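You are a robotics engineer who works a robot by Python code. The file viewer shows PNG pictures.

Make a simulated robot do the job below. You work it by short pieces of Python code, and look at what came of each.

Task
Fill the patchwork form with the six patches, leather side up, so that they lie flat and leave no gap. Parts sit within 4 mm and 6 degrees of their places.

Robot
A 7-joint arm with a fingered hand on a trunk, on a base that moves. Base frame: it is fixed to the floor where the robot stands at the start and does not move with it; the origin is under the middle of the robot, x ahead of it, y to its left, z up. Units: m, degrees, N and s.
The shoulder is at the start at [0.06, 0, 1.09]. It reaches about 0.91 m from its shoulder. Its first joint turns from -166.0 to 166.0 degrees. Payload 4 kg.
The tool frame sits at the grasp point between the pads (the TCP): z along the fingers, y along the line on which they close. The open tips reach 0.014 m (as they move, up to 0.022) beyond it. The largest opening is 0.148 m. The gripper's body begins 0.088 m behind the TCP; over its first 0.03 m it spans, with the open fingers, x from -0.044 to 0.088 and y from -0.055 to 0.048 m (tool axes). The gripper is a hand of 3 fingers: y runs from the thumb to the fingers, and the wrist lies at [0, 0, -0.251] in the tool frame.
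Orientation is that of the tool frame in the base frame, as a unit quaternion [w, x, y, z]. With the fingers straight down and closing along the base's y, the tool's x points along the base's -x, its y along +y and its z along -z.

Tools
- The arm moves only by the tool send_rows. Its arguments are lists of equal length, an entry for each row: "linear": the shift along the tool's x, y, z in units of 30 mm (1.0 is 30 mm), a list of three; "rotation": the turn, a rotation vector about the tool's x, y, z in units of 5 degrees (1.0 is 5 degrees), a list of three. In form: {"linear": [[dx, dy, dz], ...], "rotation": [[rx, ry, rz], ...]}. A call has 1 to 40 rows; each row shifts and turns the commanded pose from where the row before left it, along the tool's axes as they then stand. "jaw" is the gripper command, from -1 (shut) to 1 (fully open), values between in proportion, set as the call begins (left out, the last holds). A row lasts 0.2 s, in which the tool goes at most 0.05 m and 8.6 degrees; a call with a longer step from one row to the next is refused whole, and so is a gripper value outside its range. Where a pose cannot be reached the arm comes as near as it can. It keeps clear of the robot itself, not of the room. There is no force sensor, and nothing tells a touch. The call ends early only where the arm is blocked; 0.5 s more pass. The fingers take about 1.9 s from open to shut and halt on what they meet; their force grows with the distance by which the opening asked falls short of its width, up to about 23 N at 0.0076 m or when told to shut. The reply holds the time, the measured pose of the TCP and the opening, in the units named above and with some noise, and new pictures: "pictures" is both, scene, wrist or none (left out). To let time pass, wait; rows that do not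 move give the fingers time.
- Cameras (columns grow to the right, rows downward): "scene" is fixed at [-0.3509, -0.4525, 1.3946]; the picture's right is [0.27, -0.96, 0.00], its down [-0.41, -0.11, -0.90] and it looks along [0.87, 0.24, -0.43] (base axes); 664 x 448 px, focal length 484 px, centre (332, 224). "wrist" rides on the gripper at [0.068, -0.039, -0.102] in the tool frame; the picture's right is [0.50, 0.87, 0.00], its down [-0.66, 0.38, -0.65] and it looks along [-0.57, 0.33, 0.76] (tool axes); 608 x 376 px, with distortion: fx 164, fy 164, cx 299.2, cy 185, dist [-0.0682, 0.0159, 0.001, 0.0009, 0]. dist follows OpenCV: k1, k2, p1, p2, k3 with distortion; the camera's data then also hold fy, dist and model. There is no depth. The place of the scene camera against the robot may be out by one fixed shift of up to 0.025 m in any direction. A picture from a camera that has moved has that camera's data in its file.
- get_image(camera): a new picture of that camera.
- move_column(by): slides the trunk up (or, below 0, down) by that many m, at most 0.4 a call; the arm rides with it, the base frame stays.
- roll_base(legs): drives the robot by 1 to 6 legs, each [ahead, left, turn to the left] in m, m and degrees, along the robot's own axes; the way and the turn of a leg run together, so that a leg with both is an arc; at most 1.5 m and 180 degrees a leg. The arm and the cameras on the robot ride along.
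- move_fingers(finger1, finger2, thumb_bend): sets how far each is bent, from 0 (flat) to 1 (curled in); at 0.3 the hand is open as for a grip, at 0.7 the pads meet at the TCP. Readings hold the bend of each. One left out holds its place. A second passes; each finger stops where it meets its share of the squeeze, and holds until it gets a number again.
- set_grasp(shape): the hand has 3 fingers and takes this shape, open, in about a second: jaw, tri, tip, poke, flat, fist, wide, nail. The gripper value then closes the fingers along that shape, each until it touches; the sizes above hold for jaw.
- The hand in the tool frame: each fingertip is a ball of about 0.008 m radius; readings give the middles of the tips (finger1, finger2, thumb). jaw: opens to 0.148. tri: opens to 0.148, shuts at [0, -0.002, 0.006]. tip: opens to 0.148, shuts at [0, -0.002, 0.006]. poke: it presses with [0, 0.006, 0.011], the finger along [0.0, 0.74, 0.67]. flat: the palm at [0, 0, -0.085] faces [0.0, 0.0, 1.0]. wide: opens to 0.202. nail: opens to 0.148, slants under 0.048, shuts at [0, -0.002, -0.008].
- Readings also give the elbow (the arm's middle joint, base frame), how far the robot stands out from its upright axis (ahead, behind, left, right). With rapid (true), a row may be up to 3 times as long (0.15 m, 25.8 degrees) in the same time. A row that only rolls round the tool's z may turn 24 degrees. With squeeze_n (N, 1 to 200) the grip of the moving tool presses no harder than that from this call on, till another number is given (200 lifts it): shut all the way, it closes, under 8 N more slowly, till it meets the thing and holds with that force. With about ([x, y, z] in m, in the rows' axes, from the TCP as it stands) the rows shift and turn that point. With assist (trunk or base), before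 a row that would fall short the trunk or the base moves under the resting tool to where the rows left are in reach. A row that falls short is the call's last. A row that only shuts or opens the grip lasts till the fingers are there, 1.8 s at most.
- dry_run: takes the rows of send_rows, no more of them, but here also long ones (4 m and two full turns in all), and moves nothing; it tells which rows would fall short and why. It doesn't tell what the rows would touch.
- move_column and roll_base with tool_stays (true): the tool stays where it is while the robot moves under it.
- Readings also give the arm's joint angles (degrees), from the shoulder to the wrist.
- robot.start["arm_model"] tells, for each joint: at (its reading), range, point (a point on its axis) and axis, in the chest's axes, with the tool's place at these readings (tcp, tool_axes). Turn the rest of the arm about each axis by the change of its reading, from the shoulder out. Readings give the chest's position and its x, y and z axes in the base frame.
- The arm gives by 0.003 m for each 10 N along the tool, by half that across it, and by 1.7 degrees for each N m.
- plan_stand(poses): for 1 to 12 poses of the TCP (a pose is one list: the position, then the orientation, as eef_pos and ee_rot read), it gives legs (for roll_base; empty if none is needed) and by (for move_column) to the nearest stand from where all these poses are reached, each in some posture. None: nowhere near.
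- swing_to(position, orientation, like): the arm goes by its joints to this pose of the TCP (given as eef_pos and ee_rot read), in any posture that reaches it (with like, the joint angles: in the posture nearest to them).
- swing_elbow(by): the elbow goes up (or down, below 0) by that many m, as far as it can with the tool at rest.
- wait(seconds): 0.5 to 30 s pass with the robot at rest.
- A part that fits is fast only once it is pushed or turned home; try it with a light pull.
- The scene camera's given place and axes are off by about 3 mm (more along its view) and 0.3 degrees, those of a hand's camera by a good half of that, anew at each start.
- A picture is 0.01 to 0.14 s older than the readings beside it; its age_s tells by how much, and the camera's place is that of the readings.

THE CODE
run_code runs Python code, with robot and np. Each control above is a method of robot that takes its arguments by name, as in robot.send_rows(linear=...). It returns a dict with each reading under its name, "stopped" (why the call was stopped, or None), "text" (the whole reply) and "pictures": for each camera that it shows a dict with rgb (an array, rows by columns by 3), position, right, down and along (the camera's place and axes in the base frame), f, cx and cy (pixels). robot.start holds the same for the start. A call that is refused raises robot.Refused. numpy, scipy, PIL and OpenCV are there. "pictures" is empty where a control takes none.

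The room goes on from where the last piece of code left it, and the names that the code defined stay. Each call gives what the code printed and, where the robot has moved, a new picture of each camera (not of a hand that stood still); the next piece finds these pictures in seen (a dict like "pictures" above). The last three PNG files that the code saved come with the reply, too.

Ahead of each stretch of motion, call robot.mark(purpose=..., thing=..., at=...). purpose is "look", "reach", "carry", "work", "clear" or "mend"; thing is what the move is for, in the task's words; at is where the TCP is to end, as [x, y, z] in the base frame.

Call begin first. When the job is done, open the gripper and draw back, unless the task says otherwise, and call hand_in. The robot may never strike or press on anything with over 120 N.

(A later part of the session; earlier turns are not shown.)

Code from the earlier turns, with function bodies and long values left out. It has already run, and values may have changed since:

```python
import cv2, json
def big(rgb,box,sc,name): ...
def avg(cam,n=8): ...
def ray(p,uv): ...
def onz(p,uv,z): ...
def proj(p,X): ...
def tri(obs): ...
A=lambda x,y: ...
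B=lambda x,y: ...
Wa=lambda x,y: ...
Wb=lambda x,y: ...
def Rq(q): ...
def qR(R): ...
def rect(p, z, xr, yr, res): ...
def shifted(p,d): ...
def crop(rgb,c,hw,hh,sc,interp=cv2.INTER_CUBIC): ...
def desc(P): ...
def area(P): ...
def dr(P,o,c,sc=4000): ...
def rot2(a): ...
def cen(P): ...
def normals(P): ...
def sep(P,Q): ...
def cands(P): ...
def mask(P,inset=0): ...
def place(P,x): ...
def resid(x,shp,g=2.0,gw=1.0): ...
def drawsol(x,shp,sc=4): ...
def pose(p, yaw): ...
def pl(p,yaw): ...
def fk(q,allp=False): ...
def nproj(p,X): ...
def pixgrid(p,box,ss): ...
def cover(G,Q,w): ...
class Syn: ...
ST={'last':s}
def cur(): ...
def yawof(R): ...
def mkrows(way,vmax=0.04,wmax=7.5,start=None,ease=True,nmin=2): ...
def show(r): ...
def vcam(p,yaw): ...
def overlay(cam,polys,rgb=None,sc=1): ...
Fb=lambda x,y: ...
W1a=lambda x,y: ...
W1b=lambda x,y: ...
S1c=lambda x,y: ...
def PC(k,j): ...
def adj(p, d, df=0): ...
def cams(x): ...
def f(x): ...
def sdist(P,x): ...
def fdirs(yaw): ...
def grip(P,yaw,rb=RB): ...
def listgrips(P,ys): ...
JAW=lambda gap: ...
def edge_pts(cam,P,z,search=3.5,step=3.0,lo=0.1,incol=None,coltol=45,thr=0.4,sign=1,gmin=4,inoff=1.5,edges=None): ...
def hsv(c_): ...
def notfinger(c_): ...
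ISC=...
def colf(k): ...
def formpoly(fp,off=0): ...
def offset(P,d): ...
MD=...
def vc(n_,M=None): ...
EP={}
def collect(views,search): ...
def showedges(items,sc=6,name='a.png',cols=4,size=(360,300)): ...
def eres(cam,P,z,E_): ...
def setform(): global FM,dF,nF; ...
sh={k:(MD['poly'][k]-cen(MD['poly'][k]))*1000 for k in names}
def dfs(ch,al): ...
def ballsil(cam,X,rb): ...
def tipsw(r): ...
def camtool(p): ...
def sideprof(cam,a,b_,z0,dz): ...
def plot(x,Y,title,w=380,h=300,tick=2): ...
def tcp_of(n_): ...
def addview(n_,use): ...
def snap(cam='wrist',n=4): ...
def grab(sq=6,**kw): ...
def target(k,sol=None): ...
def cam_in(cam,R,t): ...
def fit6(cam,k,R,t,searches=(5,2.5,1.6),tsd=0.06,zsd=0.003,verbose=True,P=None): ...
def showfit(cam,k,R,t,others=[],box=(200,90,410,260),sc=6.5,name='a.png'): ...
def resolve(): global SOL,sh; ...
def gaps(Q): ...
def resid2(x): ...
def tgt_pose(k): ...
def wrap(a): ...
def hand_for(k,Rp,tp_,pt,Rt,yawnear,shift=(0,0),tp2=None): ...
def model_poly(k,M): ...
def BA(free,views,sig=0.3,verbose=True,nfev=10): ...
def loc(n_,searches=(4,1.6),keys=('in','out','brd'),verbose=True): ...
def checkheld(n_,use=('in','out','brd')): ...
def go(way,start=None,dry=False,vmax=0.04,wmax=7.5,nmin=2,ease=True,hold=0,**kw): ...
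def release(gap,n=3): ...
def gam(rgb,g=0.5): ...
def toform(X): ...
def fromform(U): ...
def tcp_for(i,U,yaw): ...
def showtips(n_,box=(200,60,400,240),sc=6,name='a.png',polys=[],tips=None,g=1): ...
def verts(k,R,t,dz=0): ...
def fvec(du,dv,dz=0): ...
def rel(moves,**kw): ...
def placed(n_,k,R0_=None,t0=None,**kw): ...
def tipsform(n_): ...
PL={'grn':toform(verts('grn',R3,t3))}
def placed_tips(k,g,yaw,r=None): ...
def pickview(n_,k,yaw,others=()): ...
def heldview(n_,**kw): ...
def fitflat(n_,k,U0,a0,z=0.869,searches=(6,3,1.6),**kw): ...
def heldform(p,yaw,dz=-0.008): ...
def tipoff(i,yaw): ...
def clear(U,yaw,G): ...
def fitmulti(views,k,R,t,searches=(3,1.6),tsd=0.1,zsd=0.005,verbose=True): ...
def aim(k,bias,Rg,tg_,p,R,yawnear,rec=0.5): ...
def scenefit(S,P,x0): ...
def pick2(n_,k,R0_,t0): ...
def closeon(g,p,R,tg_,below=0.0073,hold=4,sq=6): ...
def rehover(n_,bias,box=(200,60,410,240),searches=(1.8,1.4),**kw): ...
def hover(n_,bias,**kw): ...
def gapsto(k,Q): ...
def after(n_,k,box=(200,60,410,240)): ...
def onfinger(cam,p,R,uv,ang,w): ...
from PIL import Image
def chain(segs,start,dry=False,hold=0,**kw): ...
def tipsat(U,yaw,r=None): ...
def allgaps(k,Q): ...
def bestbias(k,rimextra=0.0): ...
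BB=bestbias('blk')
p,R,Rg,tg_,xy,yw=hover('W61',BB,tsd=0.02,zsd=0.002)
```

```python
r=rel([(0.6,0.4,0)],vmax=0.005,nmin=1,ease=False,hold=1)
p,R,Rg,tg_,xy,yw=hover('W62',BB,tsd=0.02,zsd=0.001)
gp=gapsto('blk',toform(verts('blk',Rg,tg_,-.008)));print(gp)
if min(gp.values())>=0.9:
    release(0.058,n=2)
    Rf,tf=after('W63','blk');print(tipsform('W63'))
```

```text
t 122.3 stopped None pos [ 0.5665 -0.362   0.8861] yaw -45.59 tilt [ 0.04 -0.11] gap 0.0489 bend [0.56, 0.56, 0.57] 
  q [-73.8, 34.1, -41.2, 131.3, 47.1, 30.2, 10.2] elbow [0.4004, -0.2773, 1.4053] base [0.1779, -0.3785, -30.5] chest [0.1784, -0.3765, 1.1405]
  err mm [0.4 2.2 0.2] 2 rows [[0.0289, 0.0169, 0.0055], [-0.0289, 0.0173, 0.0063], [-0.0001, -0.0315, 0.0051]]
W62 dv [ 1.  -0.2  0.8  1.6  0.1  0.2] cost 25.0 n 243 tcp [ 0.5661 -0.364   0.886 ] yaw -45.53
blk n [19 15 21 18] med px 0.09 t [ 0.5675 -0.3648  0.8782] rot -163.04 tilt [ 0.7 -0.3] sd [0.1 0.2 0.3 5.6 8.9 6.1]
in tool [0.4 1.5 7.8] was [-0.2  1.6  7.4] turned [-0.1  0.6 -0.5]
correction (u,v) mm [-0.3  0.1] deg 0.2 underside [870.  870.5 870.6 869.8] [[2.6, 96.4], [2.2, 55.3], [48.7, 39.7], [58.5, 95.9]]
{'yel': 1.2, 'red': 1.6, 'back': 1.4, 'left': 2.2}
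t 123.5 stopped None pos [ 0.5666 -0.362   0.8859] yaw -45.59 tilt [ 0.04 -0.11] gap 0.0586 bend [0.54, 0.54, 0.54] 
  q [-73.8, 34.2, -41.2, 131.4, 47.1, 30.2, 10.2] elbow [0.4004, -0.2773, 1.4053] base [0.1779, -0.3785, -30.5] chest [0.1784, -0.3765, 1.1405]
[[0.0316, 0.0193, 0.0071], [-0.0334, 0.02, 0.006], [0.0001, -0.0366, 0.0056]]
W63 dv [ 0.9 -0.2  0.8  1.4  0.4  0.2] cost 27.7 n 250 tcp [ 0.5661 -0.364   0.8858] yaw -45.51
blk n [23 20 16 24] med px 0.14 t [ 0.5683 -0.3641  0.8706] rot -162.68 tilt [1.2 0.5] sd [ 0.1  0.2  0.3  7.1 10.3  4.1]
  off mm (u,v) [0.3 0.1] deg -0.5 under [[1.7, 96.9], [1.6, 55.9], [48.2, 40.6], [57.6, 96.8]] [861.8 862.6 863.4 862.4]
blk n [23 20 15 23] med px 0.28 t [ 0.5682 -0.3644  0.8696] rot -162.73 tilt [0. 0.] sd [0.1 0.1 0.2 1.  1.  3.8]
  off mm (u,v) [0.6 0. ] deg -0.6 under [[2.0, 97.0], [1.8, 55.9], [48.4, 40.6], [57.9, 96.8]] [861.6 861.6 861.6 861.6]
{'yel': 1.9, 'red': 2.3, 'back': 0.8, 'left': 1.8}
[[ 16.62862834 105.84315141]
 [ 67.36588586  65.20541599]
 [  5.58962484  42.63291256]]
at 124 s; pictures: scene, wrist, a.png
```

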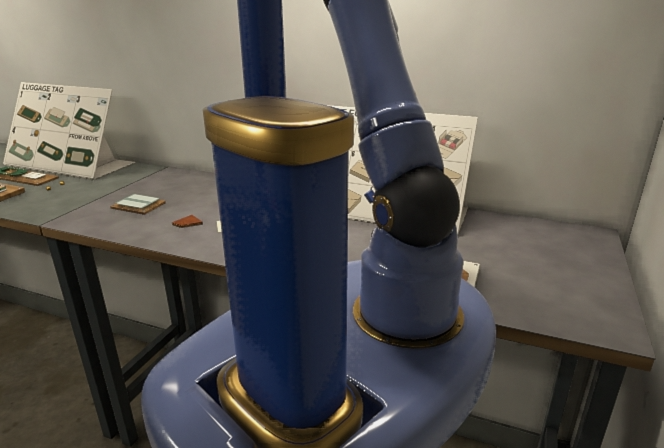

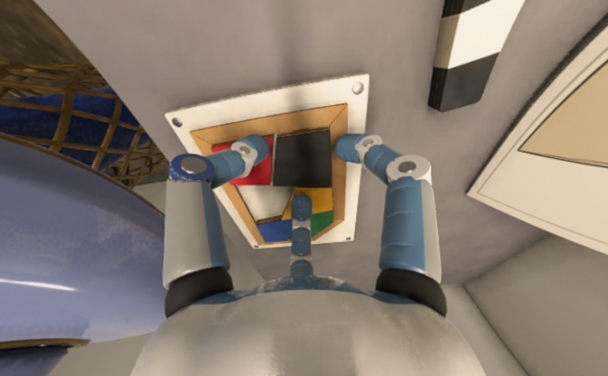

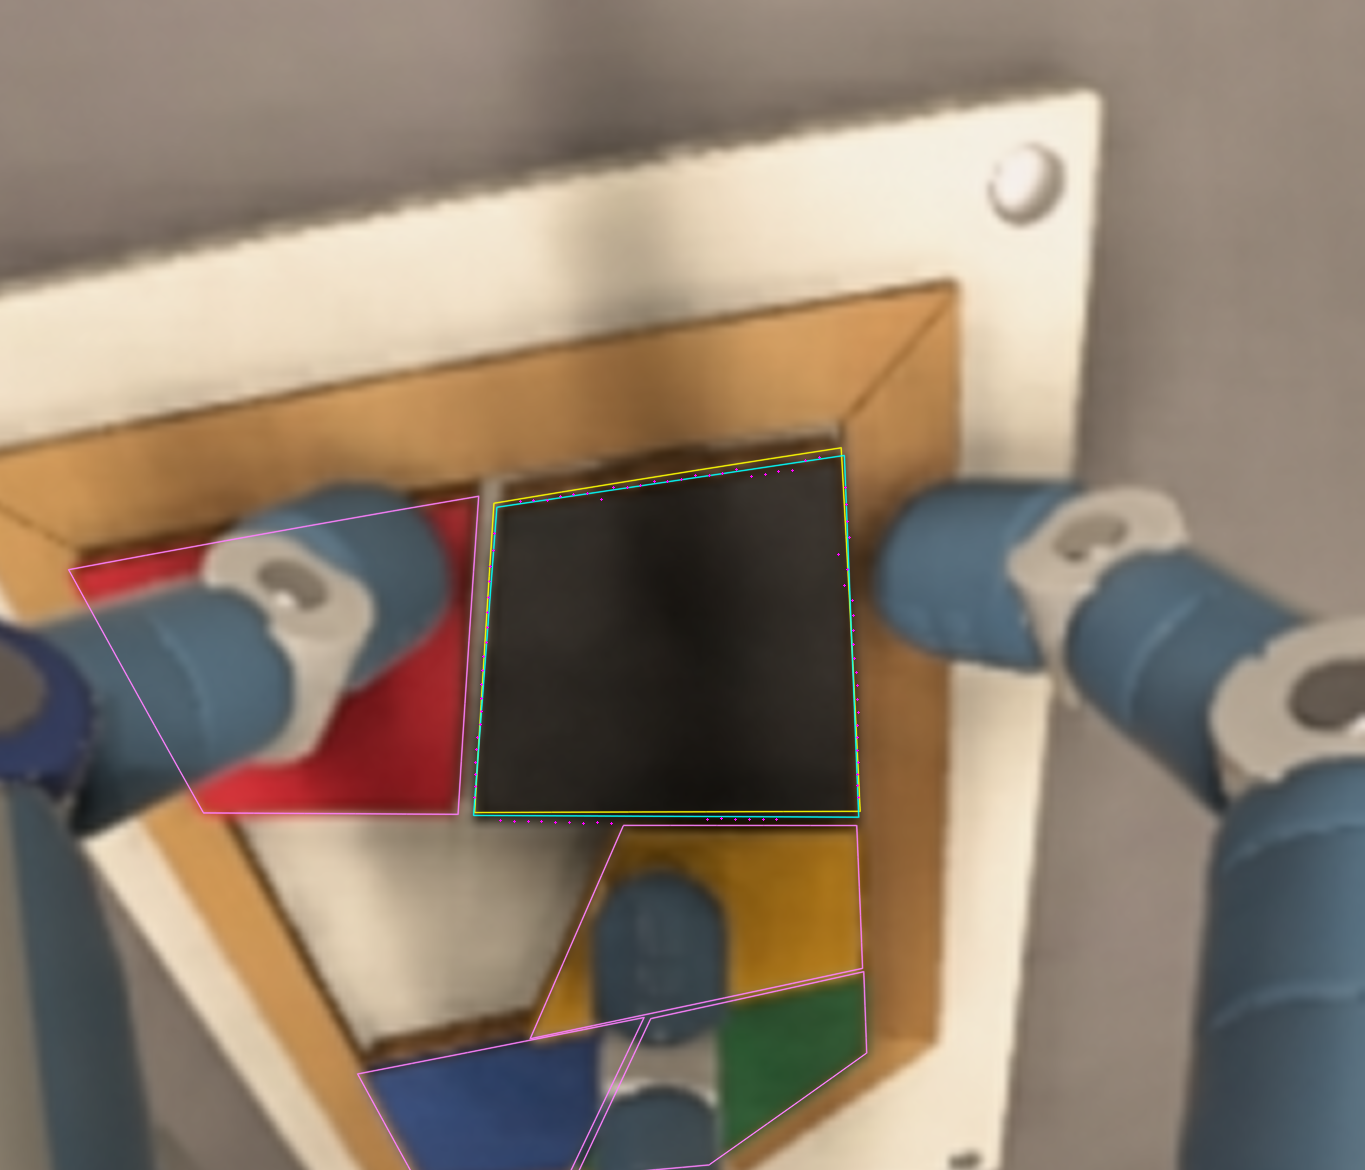

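```python
PL['blk']=toform(verts('blk',Rf,tf))
for y in range(-130,-60,5):
    g=grip(MD['poly']['brn'],y,0.0074);print(y,g['ang'],g['marg'],g['edge'],'r %.1f off %.1f'%(g['r']*1000,g['off']),placed_tips('brn',g,y).round(0).tolist())
print(desc(MD['poly']['brn']));bestbias('brn')
B0=np.array(ST['last']['robot x, y, heading'])
def asif(pt,yaw,B1):
    q=rot2(np.radians(B0[2]-B1[2]))@(np.array(pt[:2])-B1[:2])+B0[:2];return (np.r_[q,pt[2]],yaw+B0[2]-B1[2])
p,R=tcp_of('W63')
for hd in (-30.5,-12):
    S=np.array([0.244,-0.228]);B1=np.r_[S-0.0615*np.array([np.cos(np.radians(hd)),np.sin(np.radians(hd))]),hd]
    for y0 in (-96,24):
        print('heading',hd,'grip',y0,B1.round(3))
        w=[((p[0],p[1],0.915),-45.5),asif((0.646,0.218,0.91),y0,B1),asif((0.646,0.218,0.865),y0,B1)]
        go(w,start=(p,R),dry=True,wmax=8,vmax=0.045)
        w=w+[asif((0.64,0.2,0.906),y0,B1),asif((0.5145,-0.4036,0.906),y0+108,B1),asif((0.5145,-0.4036,0.886),y0+108,B1)]
        go(w,start=(p,R),dry=True,wmax=14,vmax=0.06)
```

```text
-130 [37. 17. 15.] [ 3.2 -4.  16.6] [1, 0, 2] r 37.3 off 6.6 [[45.0, 57.0], [107.0, 39.0], [61.0, -6.0]]
-125 [32. 33. 10.] [ 7.3 -1.5 20.6] [1, 0, 2] r 35.8 off 5.8 [[45.0, 53.0], [106.0, 41.0], [65.0, -6.0]]
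-120 [27. 40.  5.] [11.6  1.1 24. ] [1, 0, 2] r 34.4 off 4.8 [[44.0, 48.0], [103.0, 42.0], [68.0, -6.0]]
-115 [22. 35.  0.] [15.7  3.7 27. ] [1, 0, 2] r 33.3 off 3.9 [[44.0, 44.0], [101.0, 43.0], [71.0, -6.0]]
-110 [17. 30. -5.] [19.6  6.1 29.9] [1, 0, 2] r 32.4 off 3.0 [[43.0, 41.0], [99.0, 44.0], [74.0, -6.0]]
-105 [ 12.  25. -10.] [23.4  8.4 29.6] [1, 0, 2] r 31.9 off 2.3 [[42.0, 37.0], [97.0, 45.0], [77.0, -6.0]]
-100 [  7.  20. -15.] [27.  10.7 26.9] [1, 0, 2] r 31.6 off 1.8 [[42.0, 33.0], [95.0, 46.0], [80.0, -6.0]]
-95 [  2.  15. -20.] [27.2 12.9 24.2] [1, 0, 2] r 31.5 off 1.6 [[41.0, 30.0], [93.0, 47.0], [82.0, -6.0]]
-90 [ -3.  10. -25.] [23.6 15.1 21.6] [1, 0, 2] r 31.7 off 1.8 [[41.0, 26.0], [91.0, 48.0], [85.0, -6.0]]
-85 [ -8.   5. -30.] [19.9 17.4 18.8] [1, 0, 2] r 32.1 off 2.4 [[40.0, 22.0], [89.0, 49.0], [88.0, -6.0]]
-80 [-13.  -0. -35.] [16.1 19.8 16. ] [1, 0, 2] r 32.8 off 3.1 [[40.0, 19.0], [87.0, 50.0], [91.0, -6.0]]
-75 [-18.  -5. -40.] [12.1 22.2 13. ] [1, 0, 2] r 33.8 off 4.0 [[39.0, 15.0], [85.0, 52.0], [94.0, -6.0]]
-70 [-23. -10. -45.] [ 7.8 24.9  9.9] [1, 0, 2] r 35.1 off 5.0 [[38.0, 11.0], [82.0, 53.0], [97.0, -6.0]]
-65 [-28. -15. -50.] [ 3.1 25.7  6.4] [1, 0, 2] r 36.9 off 6.1 [[38.0, 6.0], [80.0, 54.0], [100.0, -6.0]]
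v0 125.7° |53.5|  v1 72.4° |57.8|  v2 81.9° |62.3|  v3 80.0° |34.5|  A=2532
brn bias [-0.35  0.94 -0.9 ] {'blu': 1.8, 'yel': 1.4, 'red': 1.7, 'blk': 1.8, 'front': 1.4} [[101.0, 35.6], [53.5, 60.1], [43.8, 3.1], [106.1, 1.4]]
heading -30.5 grip -96 [  0.191  -0.197 -30.5  ]
13 every row is in reach
fingertips at the last pose, as now bent (base frame): [[0.663, 0.016, 0.856], [0.598, 0.021, 0.857], [0.636, 0.075, 0.857]]
21 every row is in reach
fingertips at the last pose, as now bent (base frame): [[0.514, -0.549, 0.879], [0.529, -0.612, 0.88], [0.466, -0.592, 0.88]]
heading -30.5 grip 24 [  0.191  -0.197 -30.5  ]
13 every row is in reach
fingertips at the last pose, as now bent (base frame): [[0.637, 0.075, 0.856], [0.664, 0.016, 0.857], [0.599, 0.023, 0.857]]
21 every row is in reach
fingertips at the last pose, as now bent (base frame): [[0.466, -0.591, 0.879], [0.514, -0.547, 0.88], [0.528, -0.611, 0.88]]
heading -12 grip -96 [  0.184  -0.215 -12.   ]
12 every row is in reach
fingertips at the last pose, as now bent (base frame): [[0.775, -0.143, 0.855], [0.716, -0.117, 0.856], [0.769, -0.079, 0.856]]
20 every row is in reach
fingertips at the last pose, as now bent (base frame): [[0.456, -0.631, 0.879], [0.449, -0.696, 0.88], [0.396, -0.657, 0.88]]
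heading -12 grip 24 [  0.184  -0.215 -12.   ]
11 every row is in reach
fingertips at the last pose, as now bent (base frame): [[0.769, -0.079, 0.855], [0.777, -0.143, 0.856], [0.717, -0.116, 0.856]]
20 every row is in reach
fingertips at the last pose, as now bent (base frame): [[0.397, -0.656, 0.879], [0.456, -0.629, 0.88], [0.448, -0.695, 0.88]]
at 124 s; pictures: scene, wrist
```

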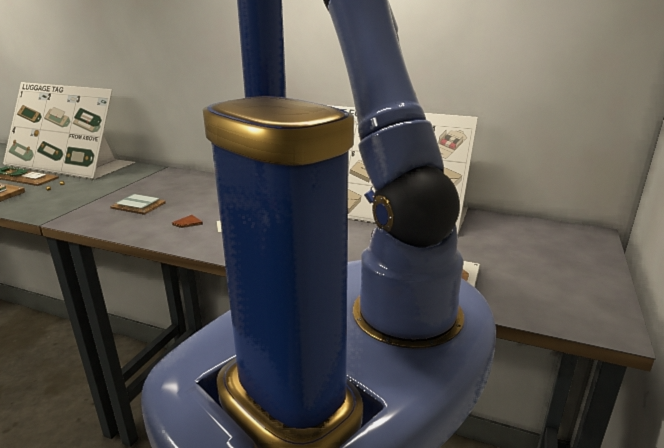

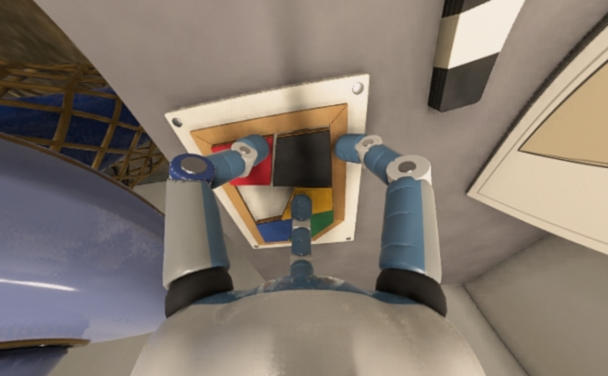

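```python
p,R=tcp_of('W63')
robot.mark(purpose='clear',thing='black patch',at=[0.566,-0.345,0.925])
r=chain([([((p[0],p[1],0.896),-45.5)],dict(vmax=0.01,nmin=1,ease=False)),([((p[0],p[1]+0.02,0.925),-66)],dict(vmax=0.02,nmin=2,ease=False))],(p,R),hold=1,squeeze_n=6)
addview('W64',['in','out','brd']);loc('W64')
def curpose(k):
    from scipy.spatial.transform import Rotation as Rot
    P=sh[k]/1000;Q=fromform(PL[k]);Pc,Qc=P-P.mean(0),Q-Q.mean(0)
    a=np.arctan2(np.sum(Pc[:,0]*Qc[:,1]-Pc[:,1]*Qc[:,0]),np.sum(Pc*Qc));R_=Rot.from_rotvec([0,0,a]).as_matrix()
    return R_,np.r_[Q.mean(0)-rot2(a)@P.mean(0),0.8693]
for k in ['blk','red']:
    fitmulti(['W63','W64'],k,*curpose(k))
showtips('W64',box=(200,60,410,260),polys=[(fromform(PL[j]),0.8693,(255,128,255)) for j in PL])
```

```text
t 125.0 stopped None pos [ 0.5678 -0.3408  0.9232] yaw -66.10 tilt [-0.34 -0.07] gap 0.0579 bend [0.54, 0.54, 0.54] 
  q [-87.1, 32.6, -53.5, 129.7, 44.0, 38.6, 37.0] elbow [0.3631, -0.2557, 1.4143] base [0.1779, -0.3785, -30.5] chest [0.1786, -0.3764, 1.1406]
  err mm [ 1.7  3.2 -1.8] 6 rows [[0.0316, 0.0193, 0.0071], [-0.0322, 0.019, 0.0066], [0.0001, -0.0366, 0.0056]]
W64 dv [ 0.1 -0.3  0.5  0.2 -0.1 -0.2] cost 29.0 n 209 tcp [ 0.567  -0.3423  0.9233] yaw -66.09
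blk ['W63', 'W64'] med px [0.11, 0.15] [78, 55] z 0.8706 tilt [-0.4  2. ] off [0.5 0. ] deg -0.6 
   under [[2.2, 97.1], [2.0, 56.1], [48.6, 40.7], [58.1, 96.9]] [862.  861.5 862.9 863.9]
red ['W63', 'W64'] med px [0.1, 0.11] [48, 47] z 0.8679 tilt [-0.1  0.2] off [ 0.5 -1.7] deg 0.7 
   under [[43.1, -0.4], [48.9, 37.4], [0.8, 52.4], [2.2, -1.1]] [859.9 860.  859.9 859.7]
at 125 s; pictures: scene, wrist, a.png
```

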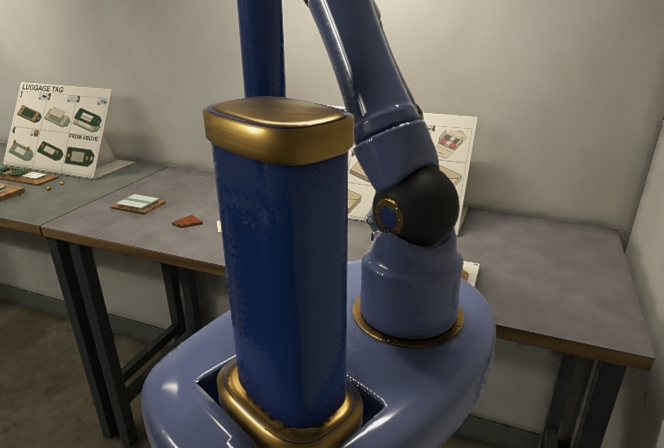

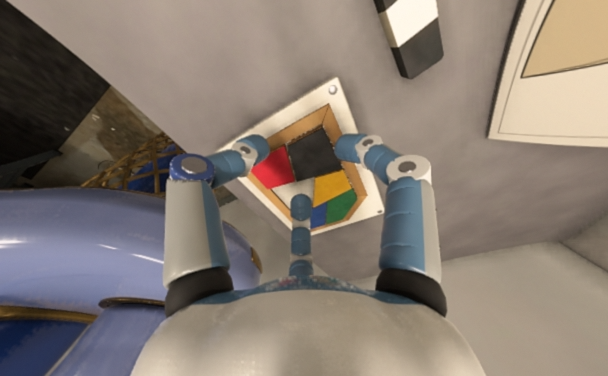

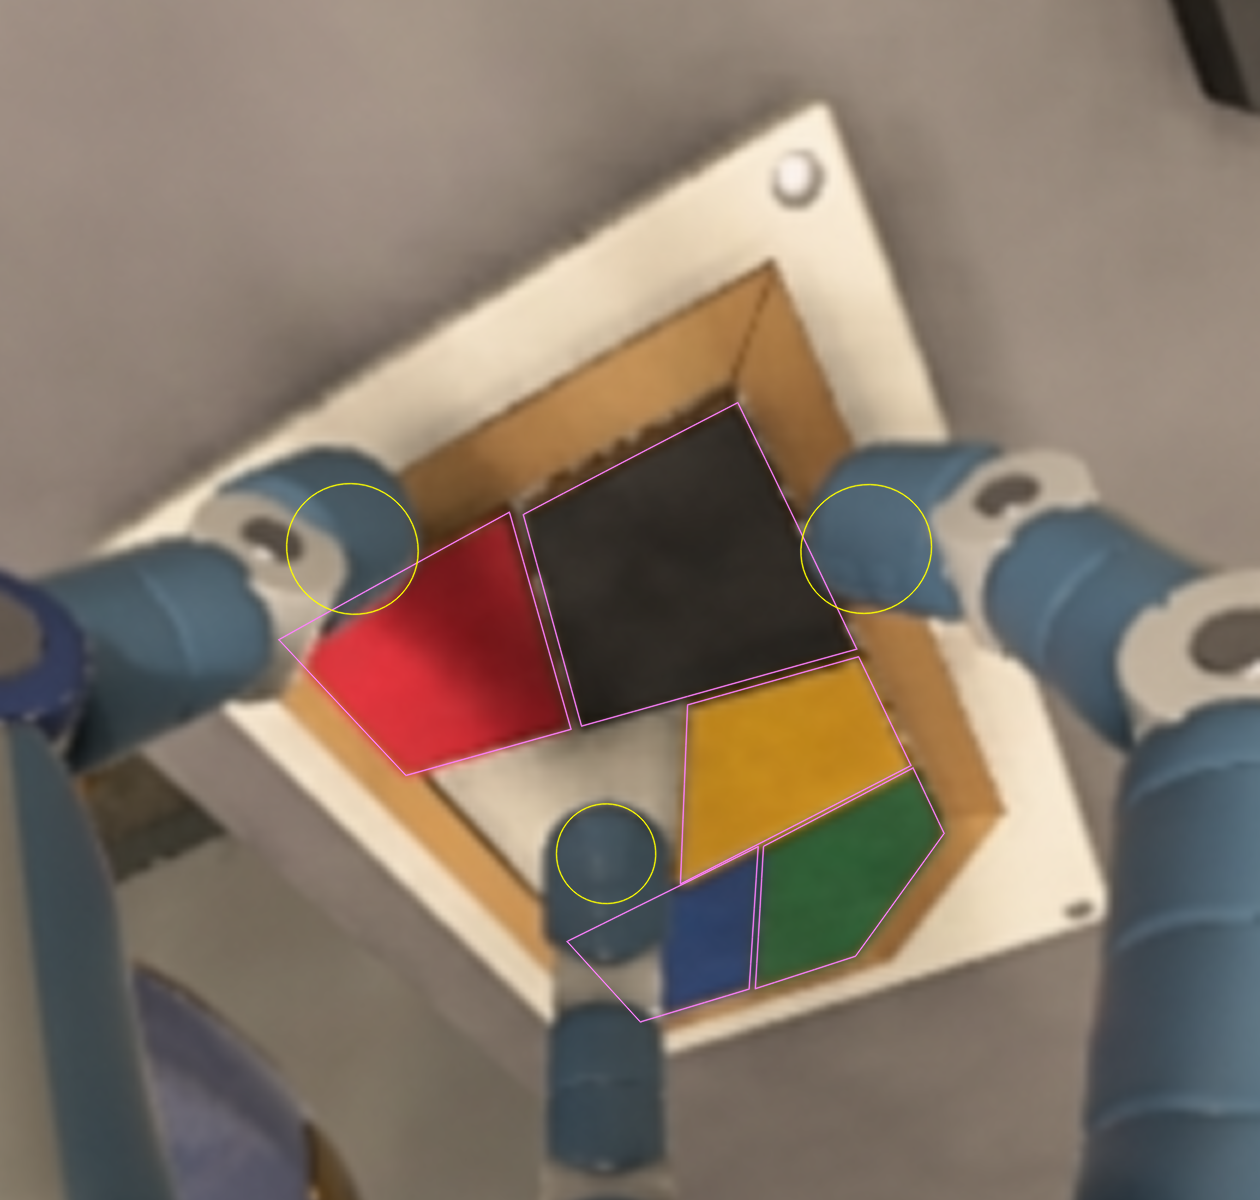

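```python
def topview(n_,z=0.8693,ub=(-20,171),vb=(-20,118),sc=7,g=0.7,polys=True):
    cam=vc(n_);us=np.arange(ub[0],ub[1],1/sc);vv=np.arange(vb[1],vb[0],-1/sc);U_,V_=np.meshgrid(us,vv)
    XY=fromform(np.c_[U_.ravel(),V_.ravel()]);px=proj(cam,np.c_[XY,np.full(len(XY),z)])-0.5
    im=cv2.remap(np.asarray(gam(cam['rgb'],g),np.float32),px[:,0].reshape(U_.shape).astype(np.float32),px[:,1].reshape(U_.shape).astype(np.float32),cv2.INTER_CUBIC).clip(0,255).astype(np.uint8)
    im=np.ascontiguousarray(im)
    if polys:
        for j in PL:
            for q in PL[j]: cv2.circle(im,(int((q[0]-ub[0])*sc),int((vb[1]-q[1])*sc)),2,(255,128,255),-1)
    return im
a=topview('W63',ub=(-20,110),vb=(25,118),sc=8,g=0.55);b=topview('W64',ub=(-20,110),vb=(25,118),sc=8,g=0.55)
Image.fromarray(np.vstack([a,b])).save('a.png')
```

```text
at 125 s; pictures: a.png
```

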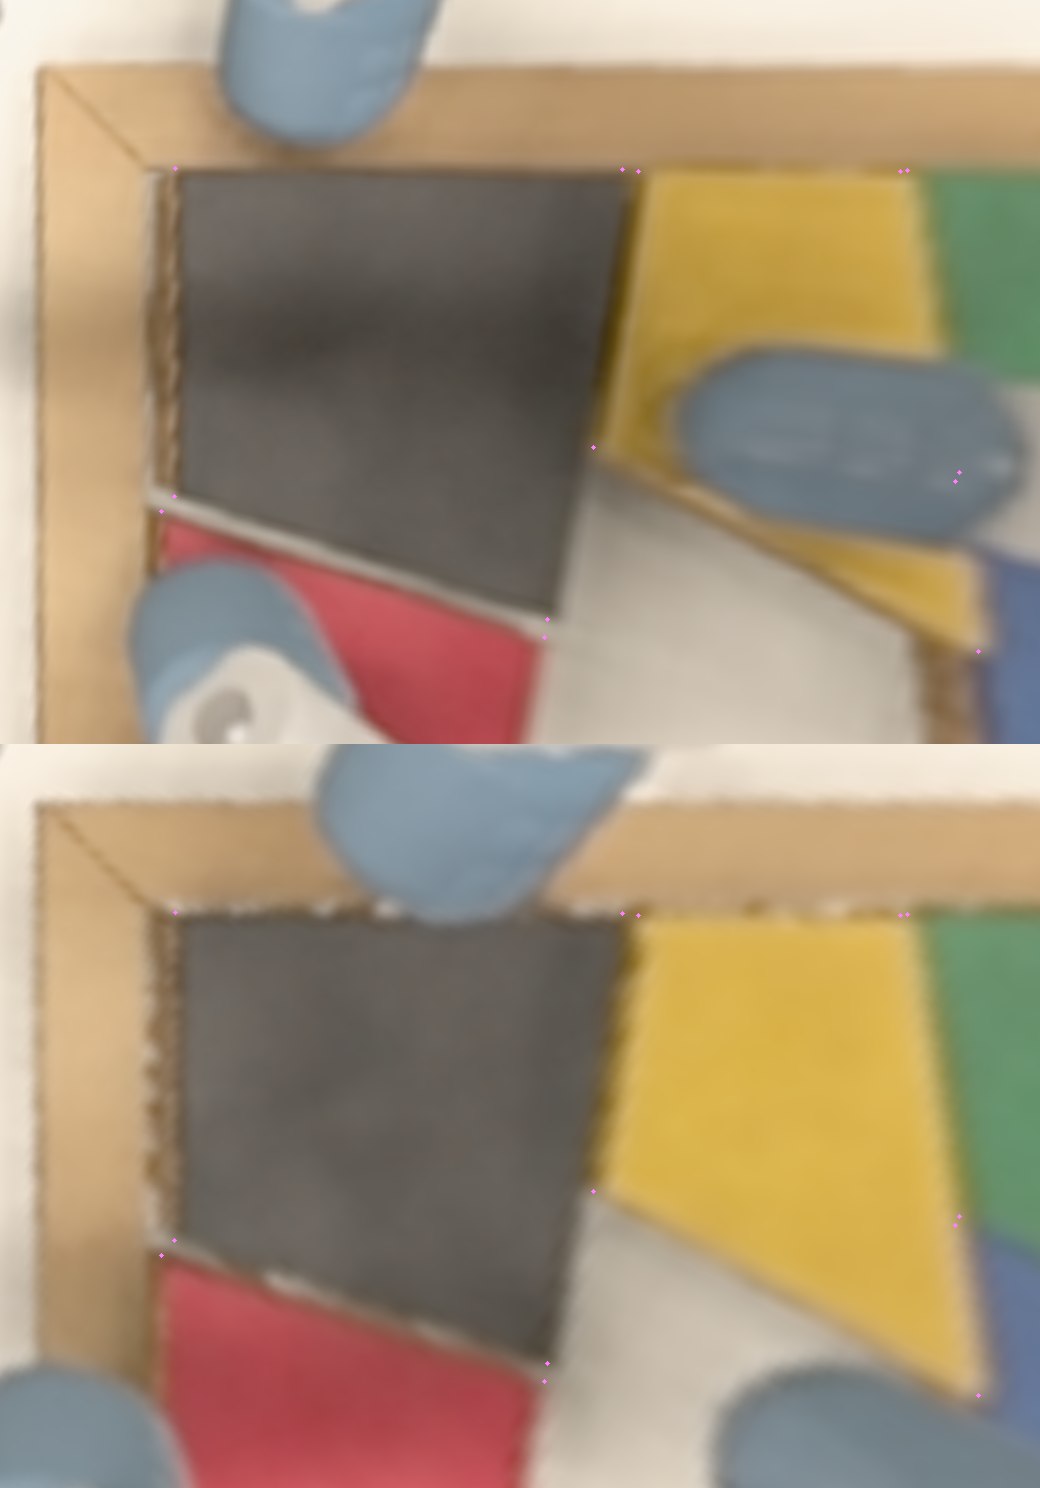

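```python
robot.mark(purpose='reach',thing='brown patch',at=[0.646,0.218,0.8652])
r=robot.roll_base(legs=[[-0.054,0.155,18.5]]);ST['last']=r;show(r);print(r['text'][:300])
ST['yaw']=yawof(Rq(r['ee_rot']))
addview('W65',['brn']);p,R=tcp_of('W65');print(p)
im=overlay(vc('W65'),[(MD['poly']['brn'],MD['zt'],(0,255,255))]+[(fromform(PL[j]),0.8693,(255,128,255)) for j in PL],sc=2.5)
Image.fromarray(im).save('a.png')
g=grip(MD['poly']['brn'],-97,0.0074)
way=[((0.60,0.12,0.92),-80),((g['c'][0]-0.005,g['c'][1]-0.012,0.905),-97),((*g['c'],0.882),-97)]
go(way,start=(p,R),dry=True)
```

```text
t 127.0 stopped None pos [ 0.5416 -0.0527  0.9236] yaw -47.18 tilt [-0.32 -0.13] gap 0.0579 bend [0.54, 0.54, 0.54] 
  q [-87.0, 32.6, -53.5, 129.7, 44.0, 38.6, 36.9] elbow [0.3206, -0.039, 1.413] base [0.1847, -0.2091, -11.7] chest [0.1839, -0.2109, 1.1393]
t: 127.0
eef_pos: [0.5416, -0.0527, 0.9236]
ee_rot: [0.0, 0.931, 0.365, -0.003]
finger_gap: 0.0579
shape: jaw
bend: [0.54, 0.54, 0.54]
fingertips: [[0.0316, 0.0193, 0.0071], [-0.0322, 0.019, 0.0066], [0.0001, -0.0366, 0.0056]]
joint angles: [-87.0, 32.6, -53.5, 129.7, 44.0, 38.6, 36.9]
elbow: [0.320
[ 0.54120444 -0.054358    0.92380654]
10 every row is in reach
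fingertips at the last pose, as now bent (base frame): [[0.676, 0.196, 0.875], [0.612, 0.204, 0.876], [0.651, 0.256, 0.876]]
at 127 s; pictures: scene, wrist, a.png
```

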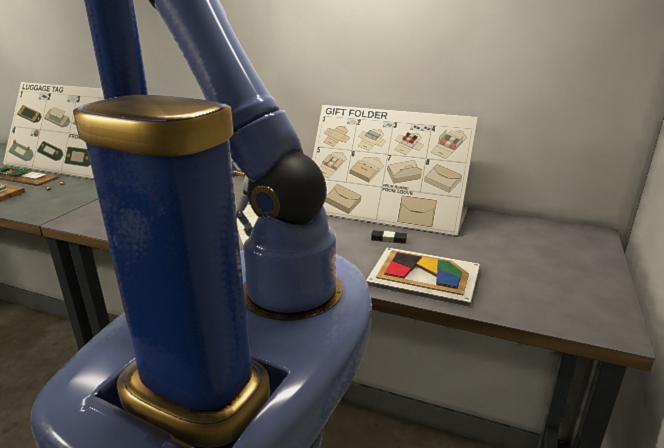

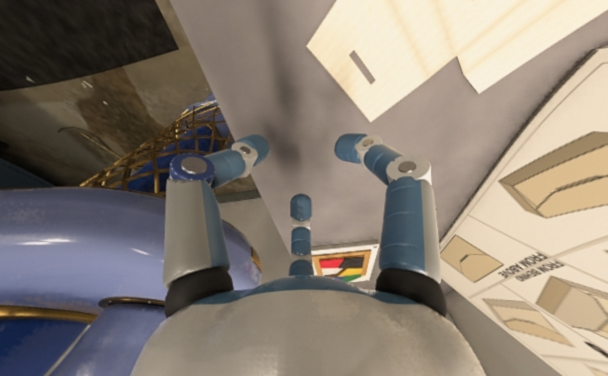

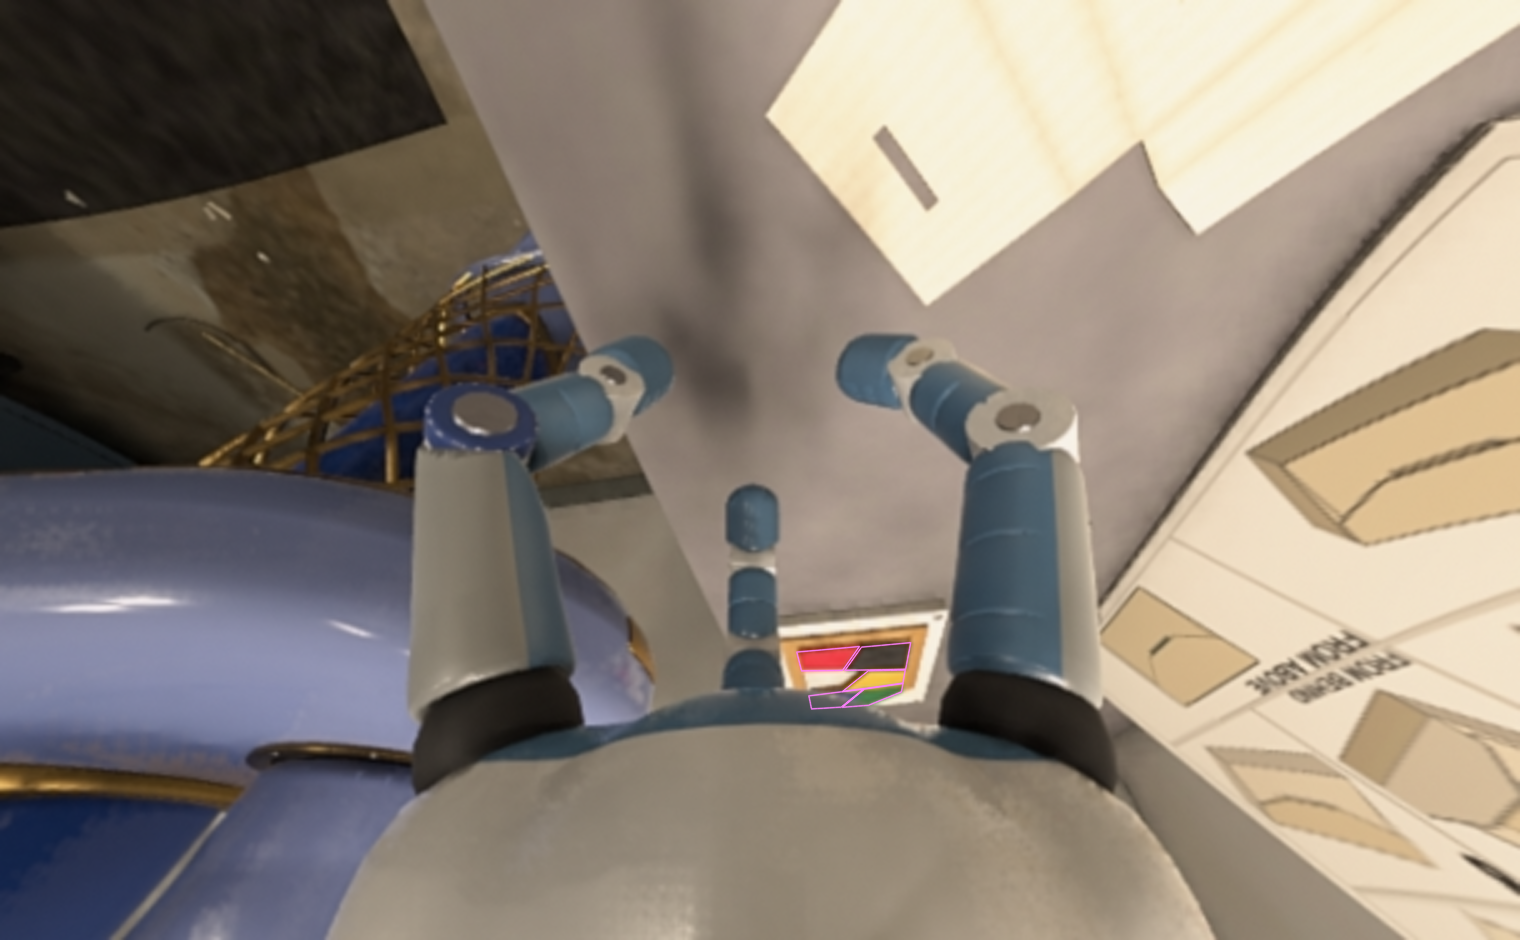

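```python
r=go(way,start=(p,R),hold=2,jaw=JAW(0.062),squeeze_n=6)
g,p,R=pickview('W66','brn',-97)
```

```text
t 129.5 stopped None pos [0.6482 0.2192 0.8822] yaw -97.00 tilt [ 0.1  -0.24] gap 0.0621 bend [0.53, 0.53, 0.53] 
  q [-83.4, 70.7, -52.8, 63.5, 53.5, 68.7, 119.1] elbow [0.3724, 0.0792, 1.228] base [0.1848, -0.2094, -11.7] chest [0.1839, -0.2106, 1.1389]
  err mm [1.2 2.1 0.2] 12 rows [[0.0343, 0.0192, 0.0059], [-0.0338, 0.0197, 0.0057], [0.0001, -0.0382, 0.0055]]
brn v0 128.0° |54.0|  v1 71.4° |60.5|  v2 79.7° |63.4|  v3 80.9° |33.9|  A=2608 n [14 16 18  9] 
dv [-0.1  0.1  0.2 -0.1 -0.1 -0. ] tcp [0.6474 0.2185 0.8829] zt 0.8580 grip off mm [ 0.3 -1.1] r 31.7 [  3.  15. -16.] [29.6 12.5 25.7]
at 129 s; pictures: scene, wrist, a.png
```

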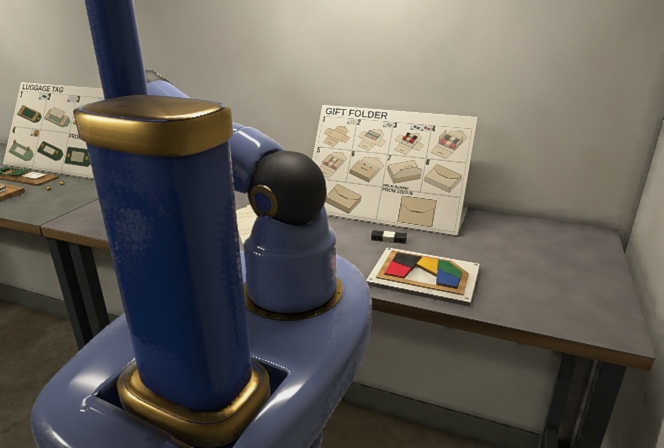

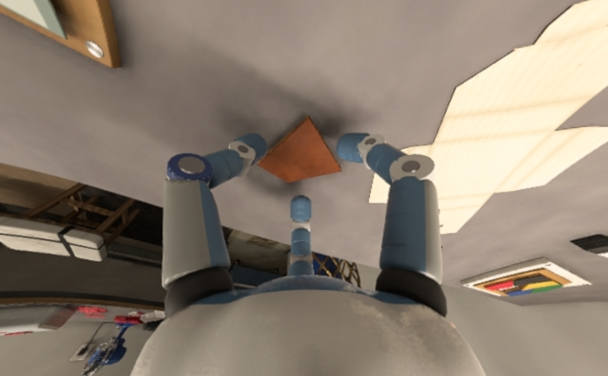

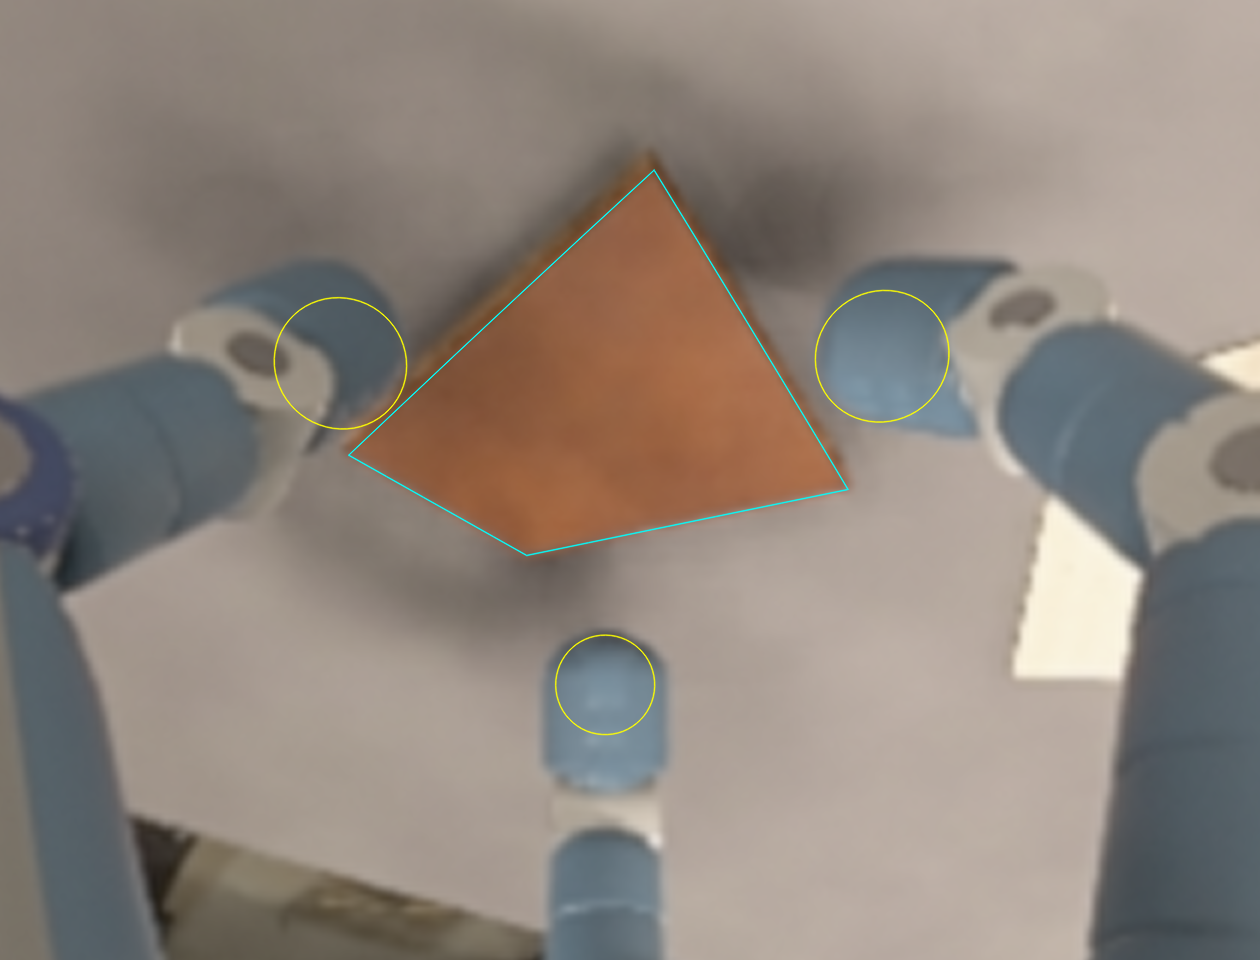

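```python
r=go([((*g['c'],0.8685),-97)],start=(p,R),vmax=0.008,nmin=2,ease=False,hold=1)
g,p,R=pickview('W67','brn',-97)
print(toform(target('brn')).round(1).tolist());bestbias('brn')
cam=vc('W67');P=MD['poly']['brn']
sc=12;box=(245,110,360,200)
im0=cv2.resize(gam(cam['rgb'],0.8).astype(np.float32),None,fx=sc,fy=sc,interpolation=cv2.INTER_CUBIC).clip(0,255).astype(np.uint8)
im=im0.copy()
for z,c in ((MD['zt'],(0,255,255)),(MD['zt']-0.008,(255,255,0))):
    cv2.polylines(im,[((proj(cam,np.c_[P,np.full(4,z)])*sc-.5)*16).astype(np.int32)],True,c,1,cv2.LINE_AA,4)
for e_,u,v in EP['W67','brn']:cv2.circle(im,(int(u*sc),int(v*sc)),2,(255,0,255),-1)
Image.fromarray(im[box[1]*sc:box[3]*sc,box[0]*sc:box[2]*sc]).save('a.png');Image.fromarray(im0[box[1]*sc:box[3]*sc,box[0]*sc:box[2]*sc]).save('b.png')
```

```text
t 130.3 stopped None pos [0.6484 0.2186 0.8685] yaw -97.22 tilt [0.02 0.34] gap 0.0621 bend [0.53, 0.53, 0.53] 
  q [-83.2, 71.3, -51.8, 64.5, 54.2, 66.9, 118.2] elbow [0.3686, 0.0766, 1.2258] base [0.1848, -0.2094, -11.7] chest [0.1838, -0.2106, 1.1389]
  err mm [0.7 1.2 0. ] 3 rows [[0.0343, 0.0192, 0.0059], [-0.0338, 0.0197, 0.0057], [0.0001, -0.0382, 0.0055]]
brn v0 127.8° |54.0|  v1 71.3° |60.5|  v2 79.9° |63.3|  v3 81.1° |33.9|  A=2608 n [15 17 19  9] 
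dv [-0.3 -0.4 -0.2  0.3 -0.3  0. ] tcp [0.6466 0.2162 0.8694] zt 0.8580 grip off mm [0.8 0.8] r 31.7 [  3.  15. -16.] [29.7 12.5 25.6]
[[101.2, 34.7], [53.6, 60.3], [43.6, 0.6], [106.8, 1.3]]
brn bias [-0.23  0.38 -0.55] {'blu': 1.5, 'yel': 1.3, 'red': 1.4, 'blk': 1.7, 'front': 1.3} [[101.1, 34.9], [53.7, 60.8], [43.1, 1.3], [106.4, 1.4]]
at 130 s; pictures: scene, wrist, a.png, b.png
```

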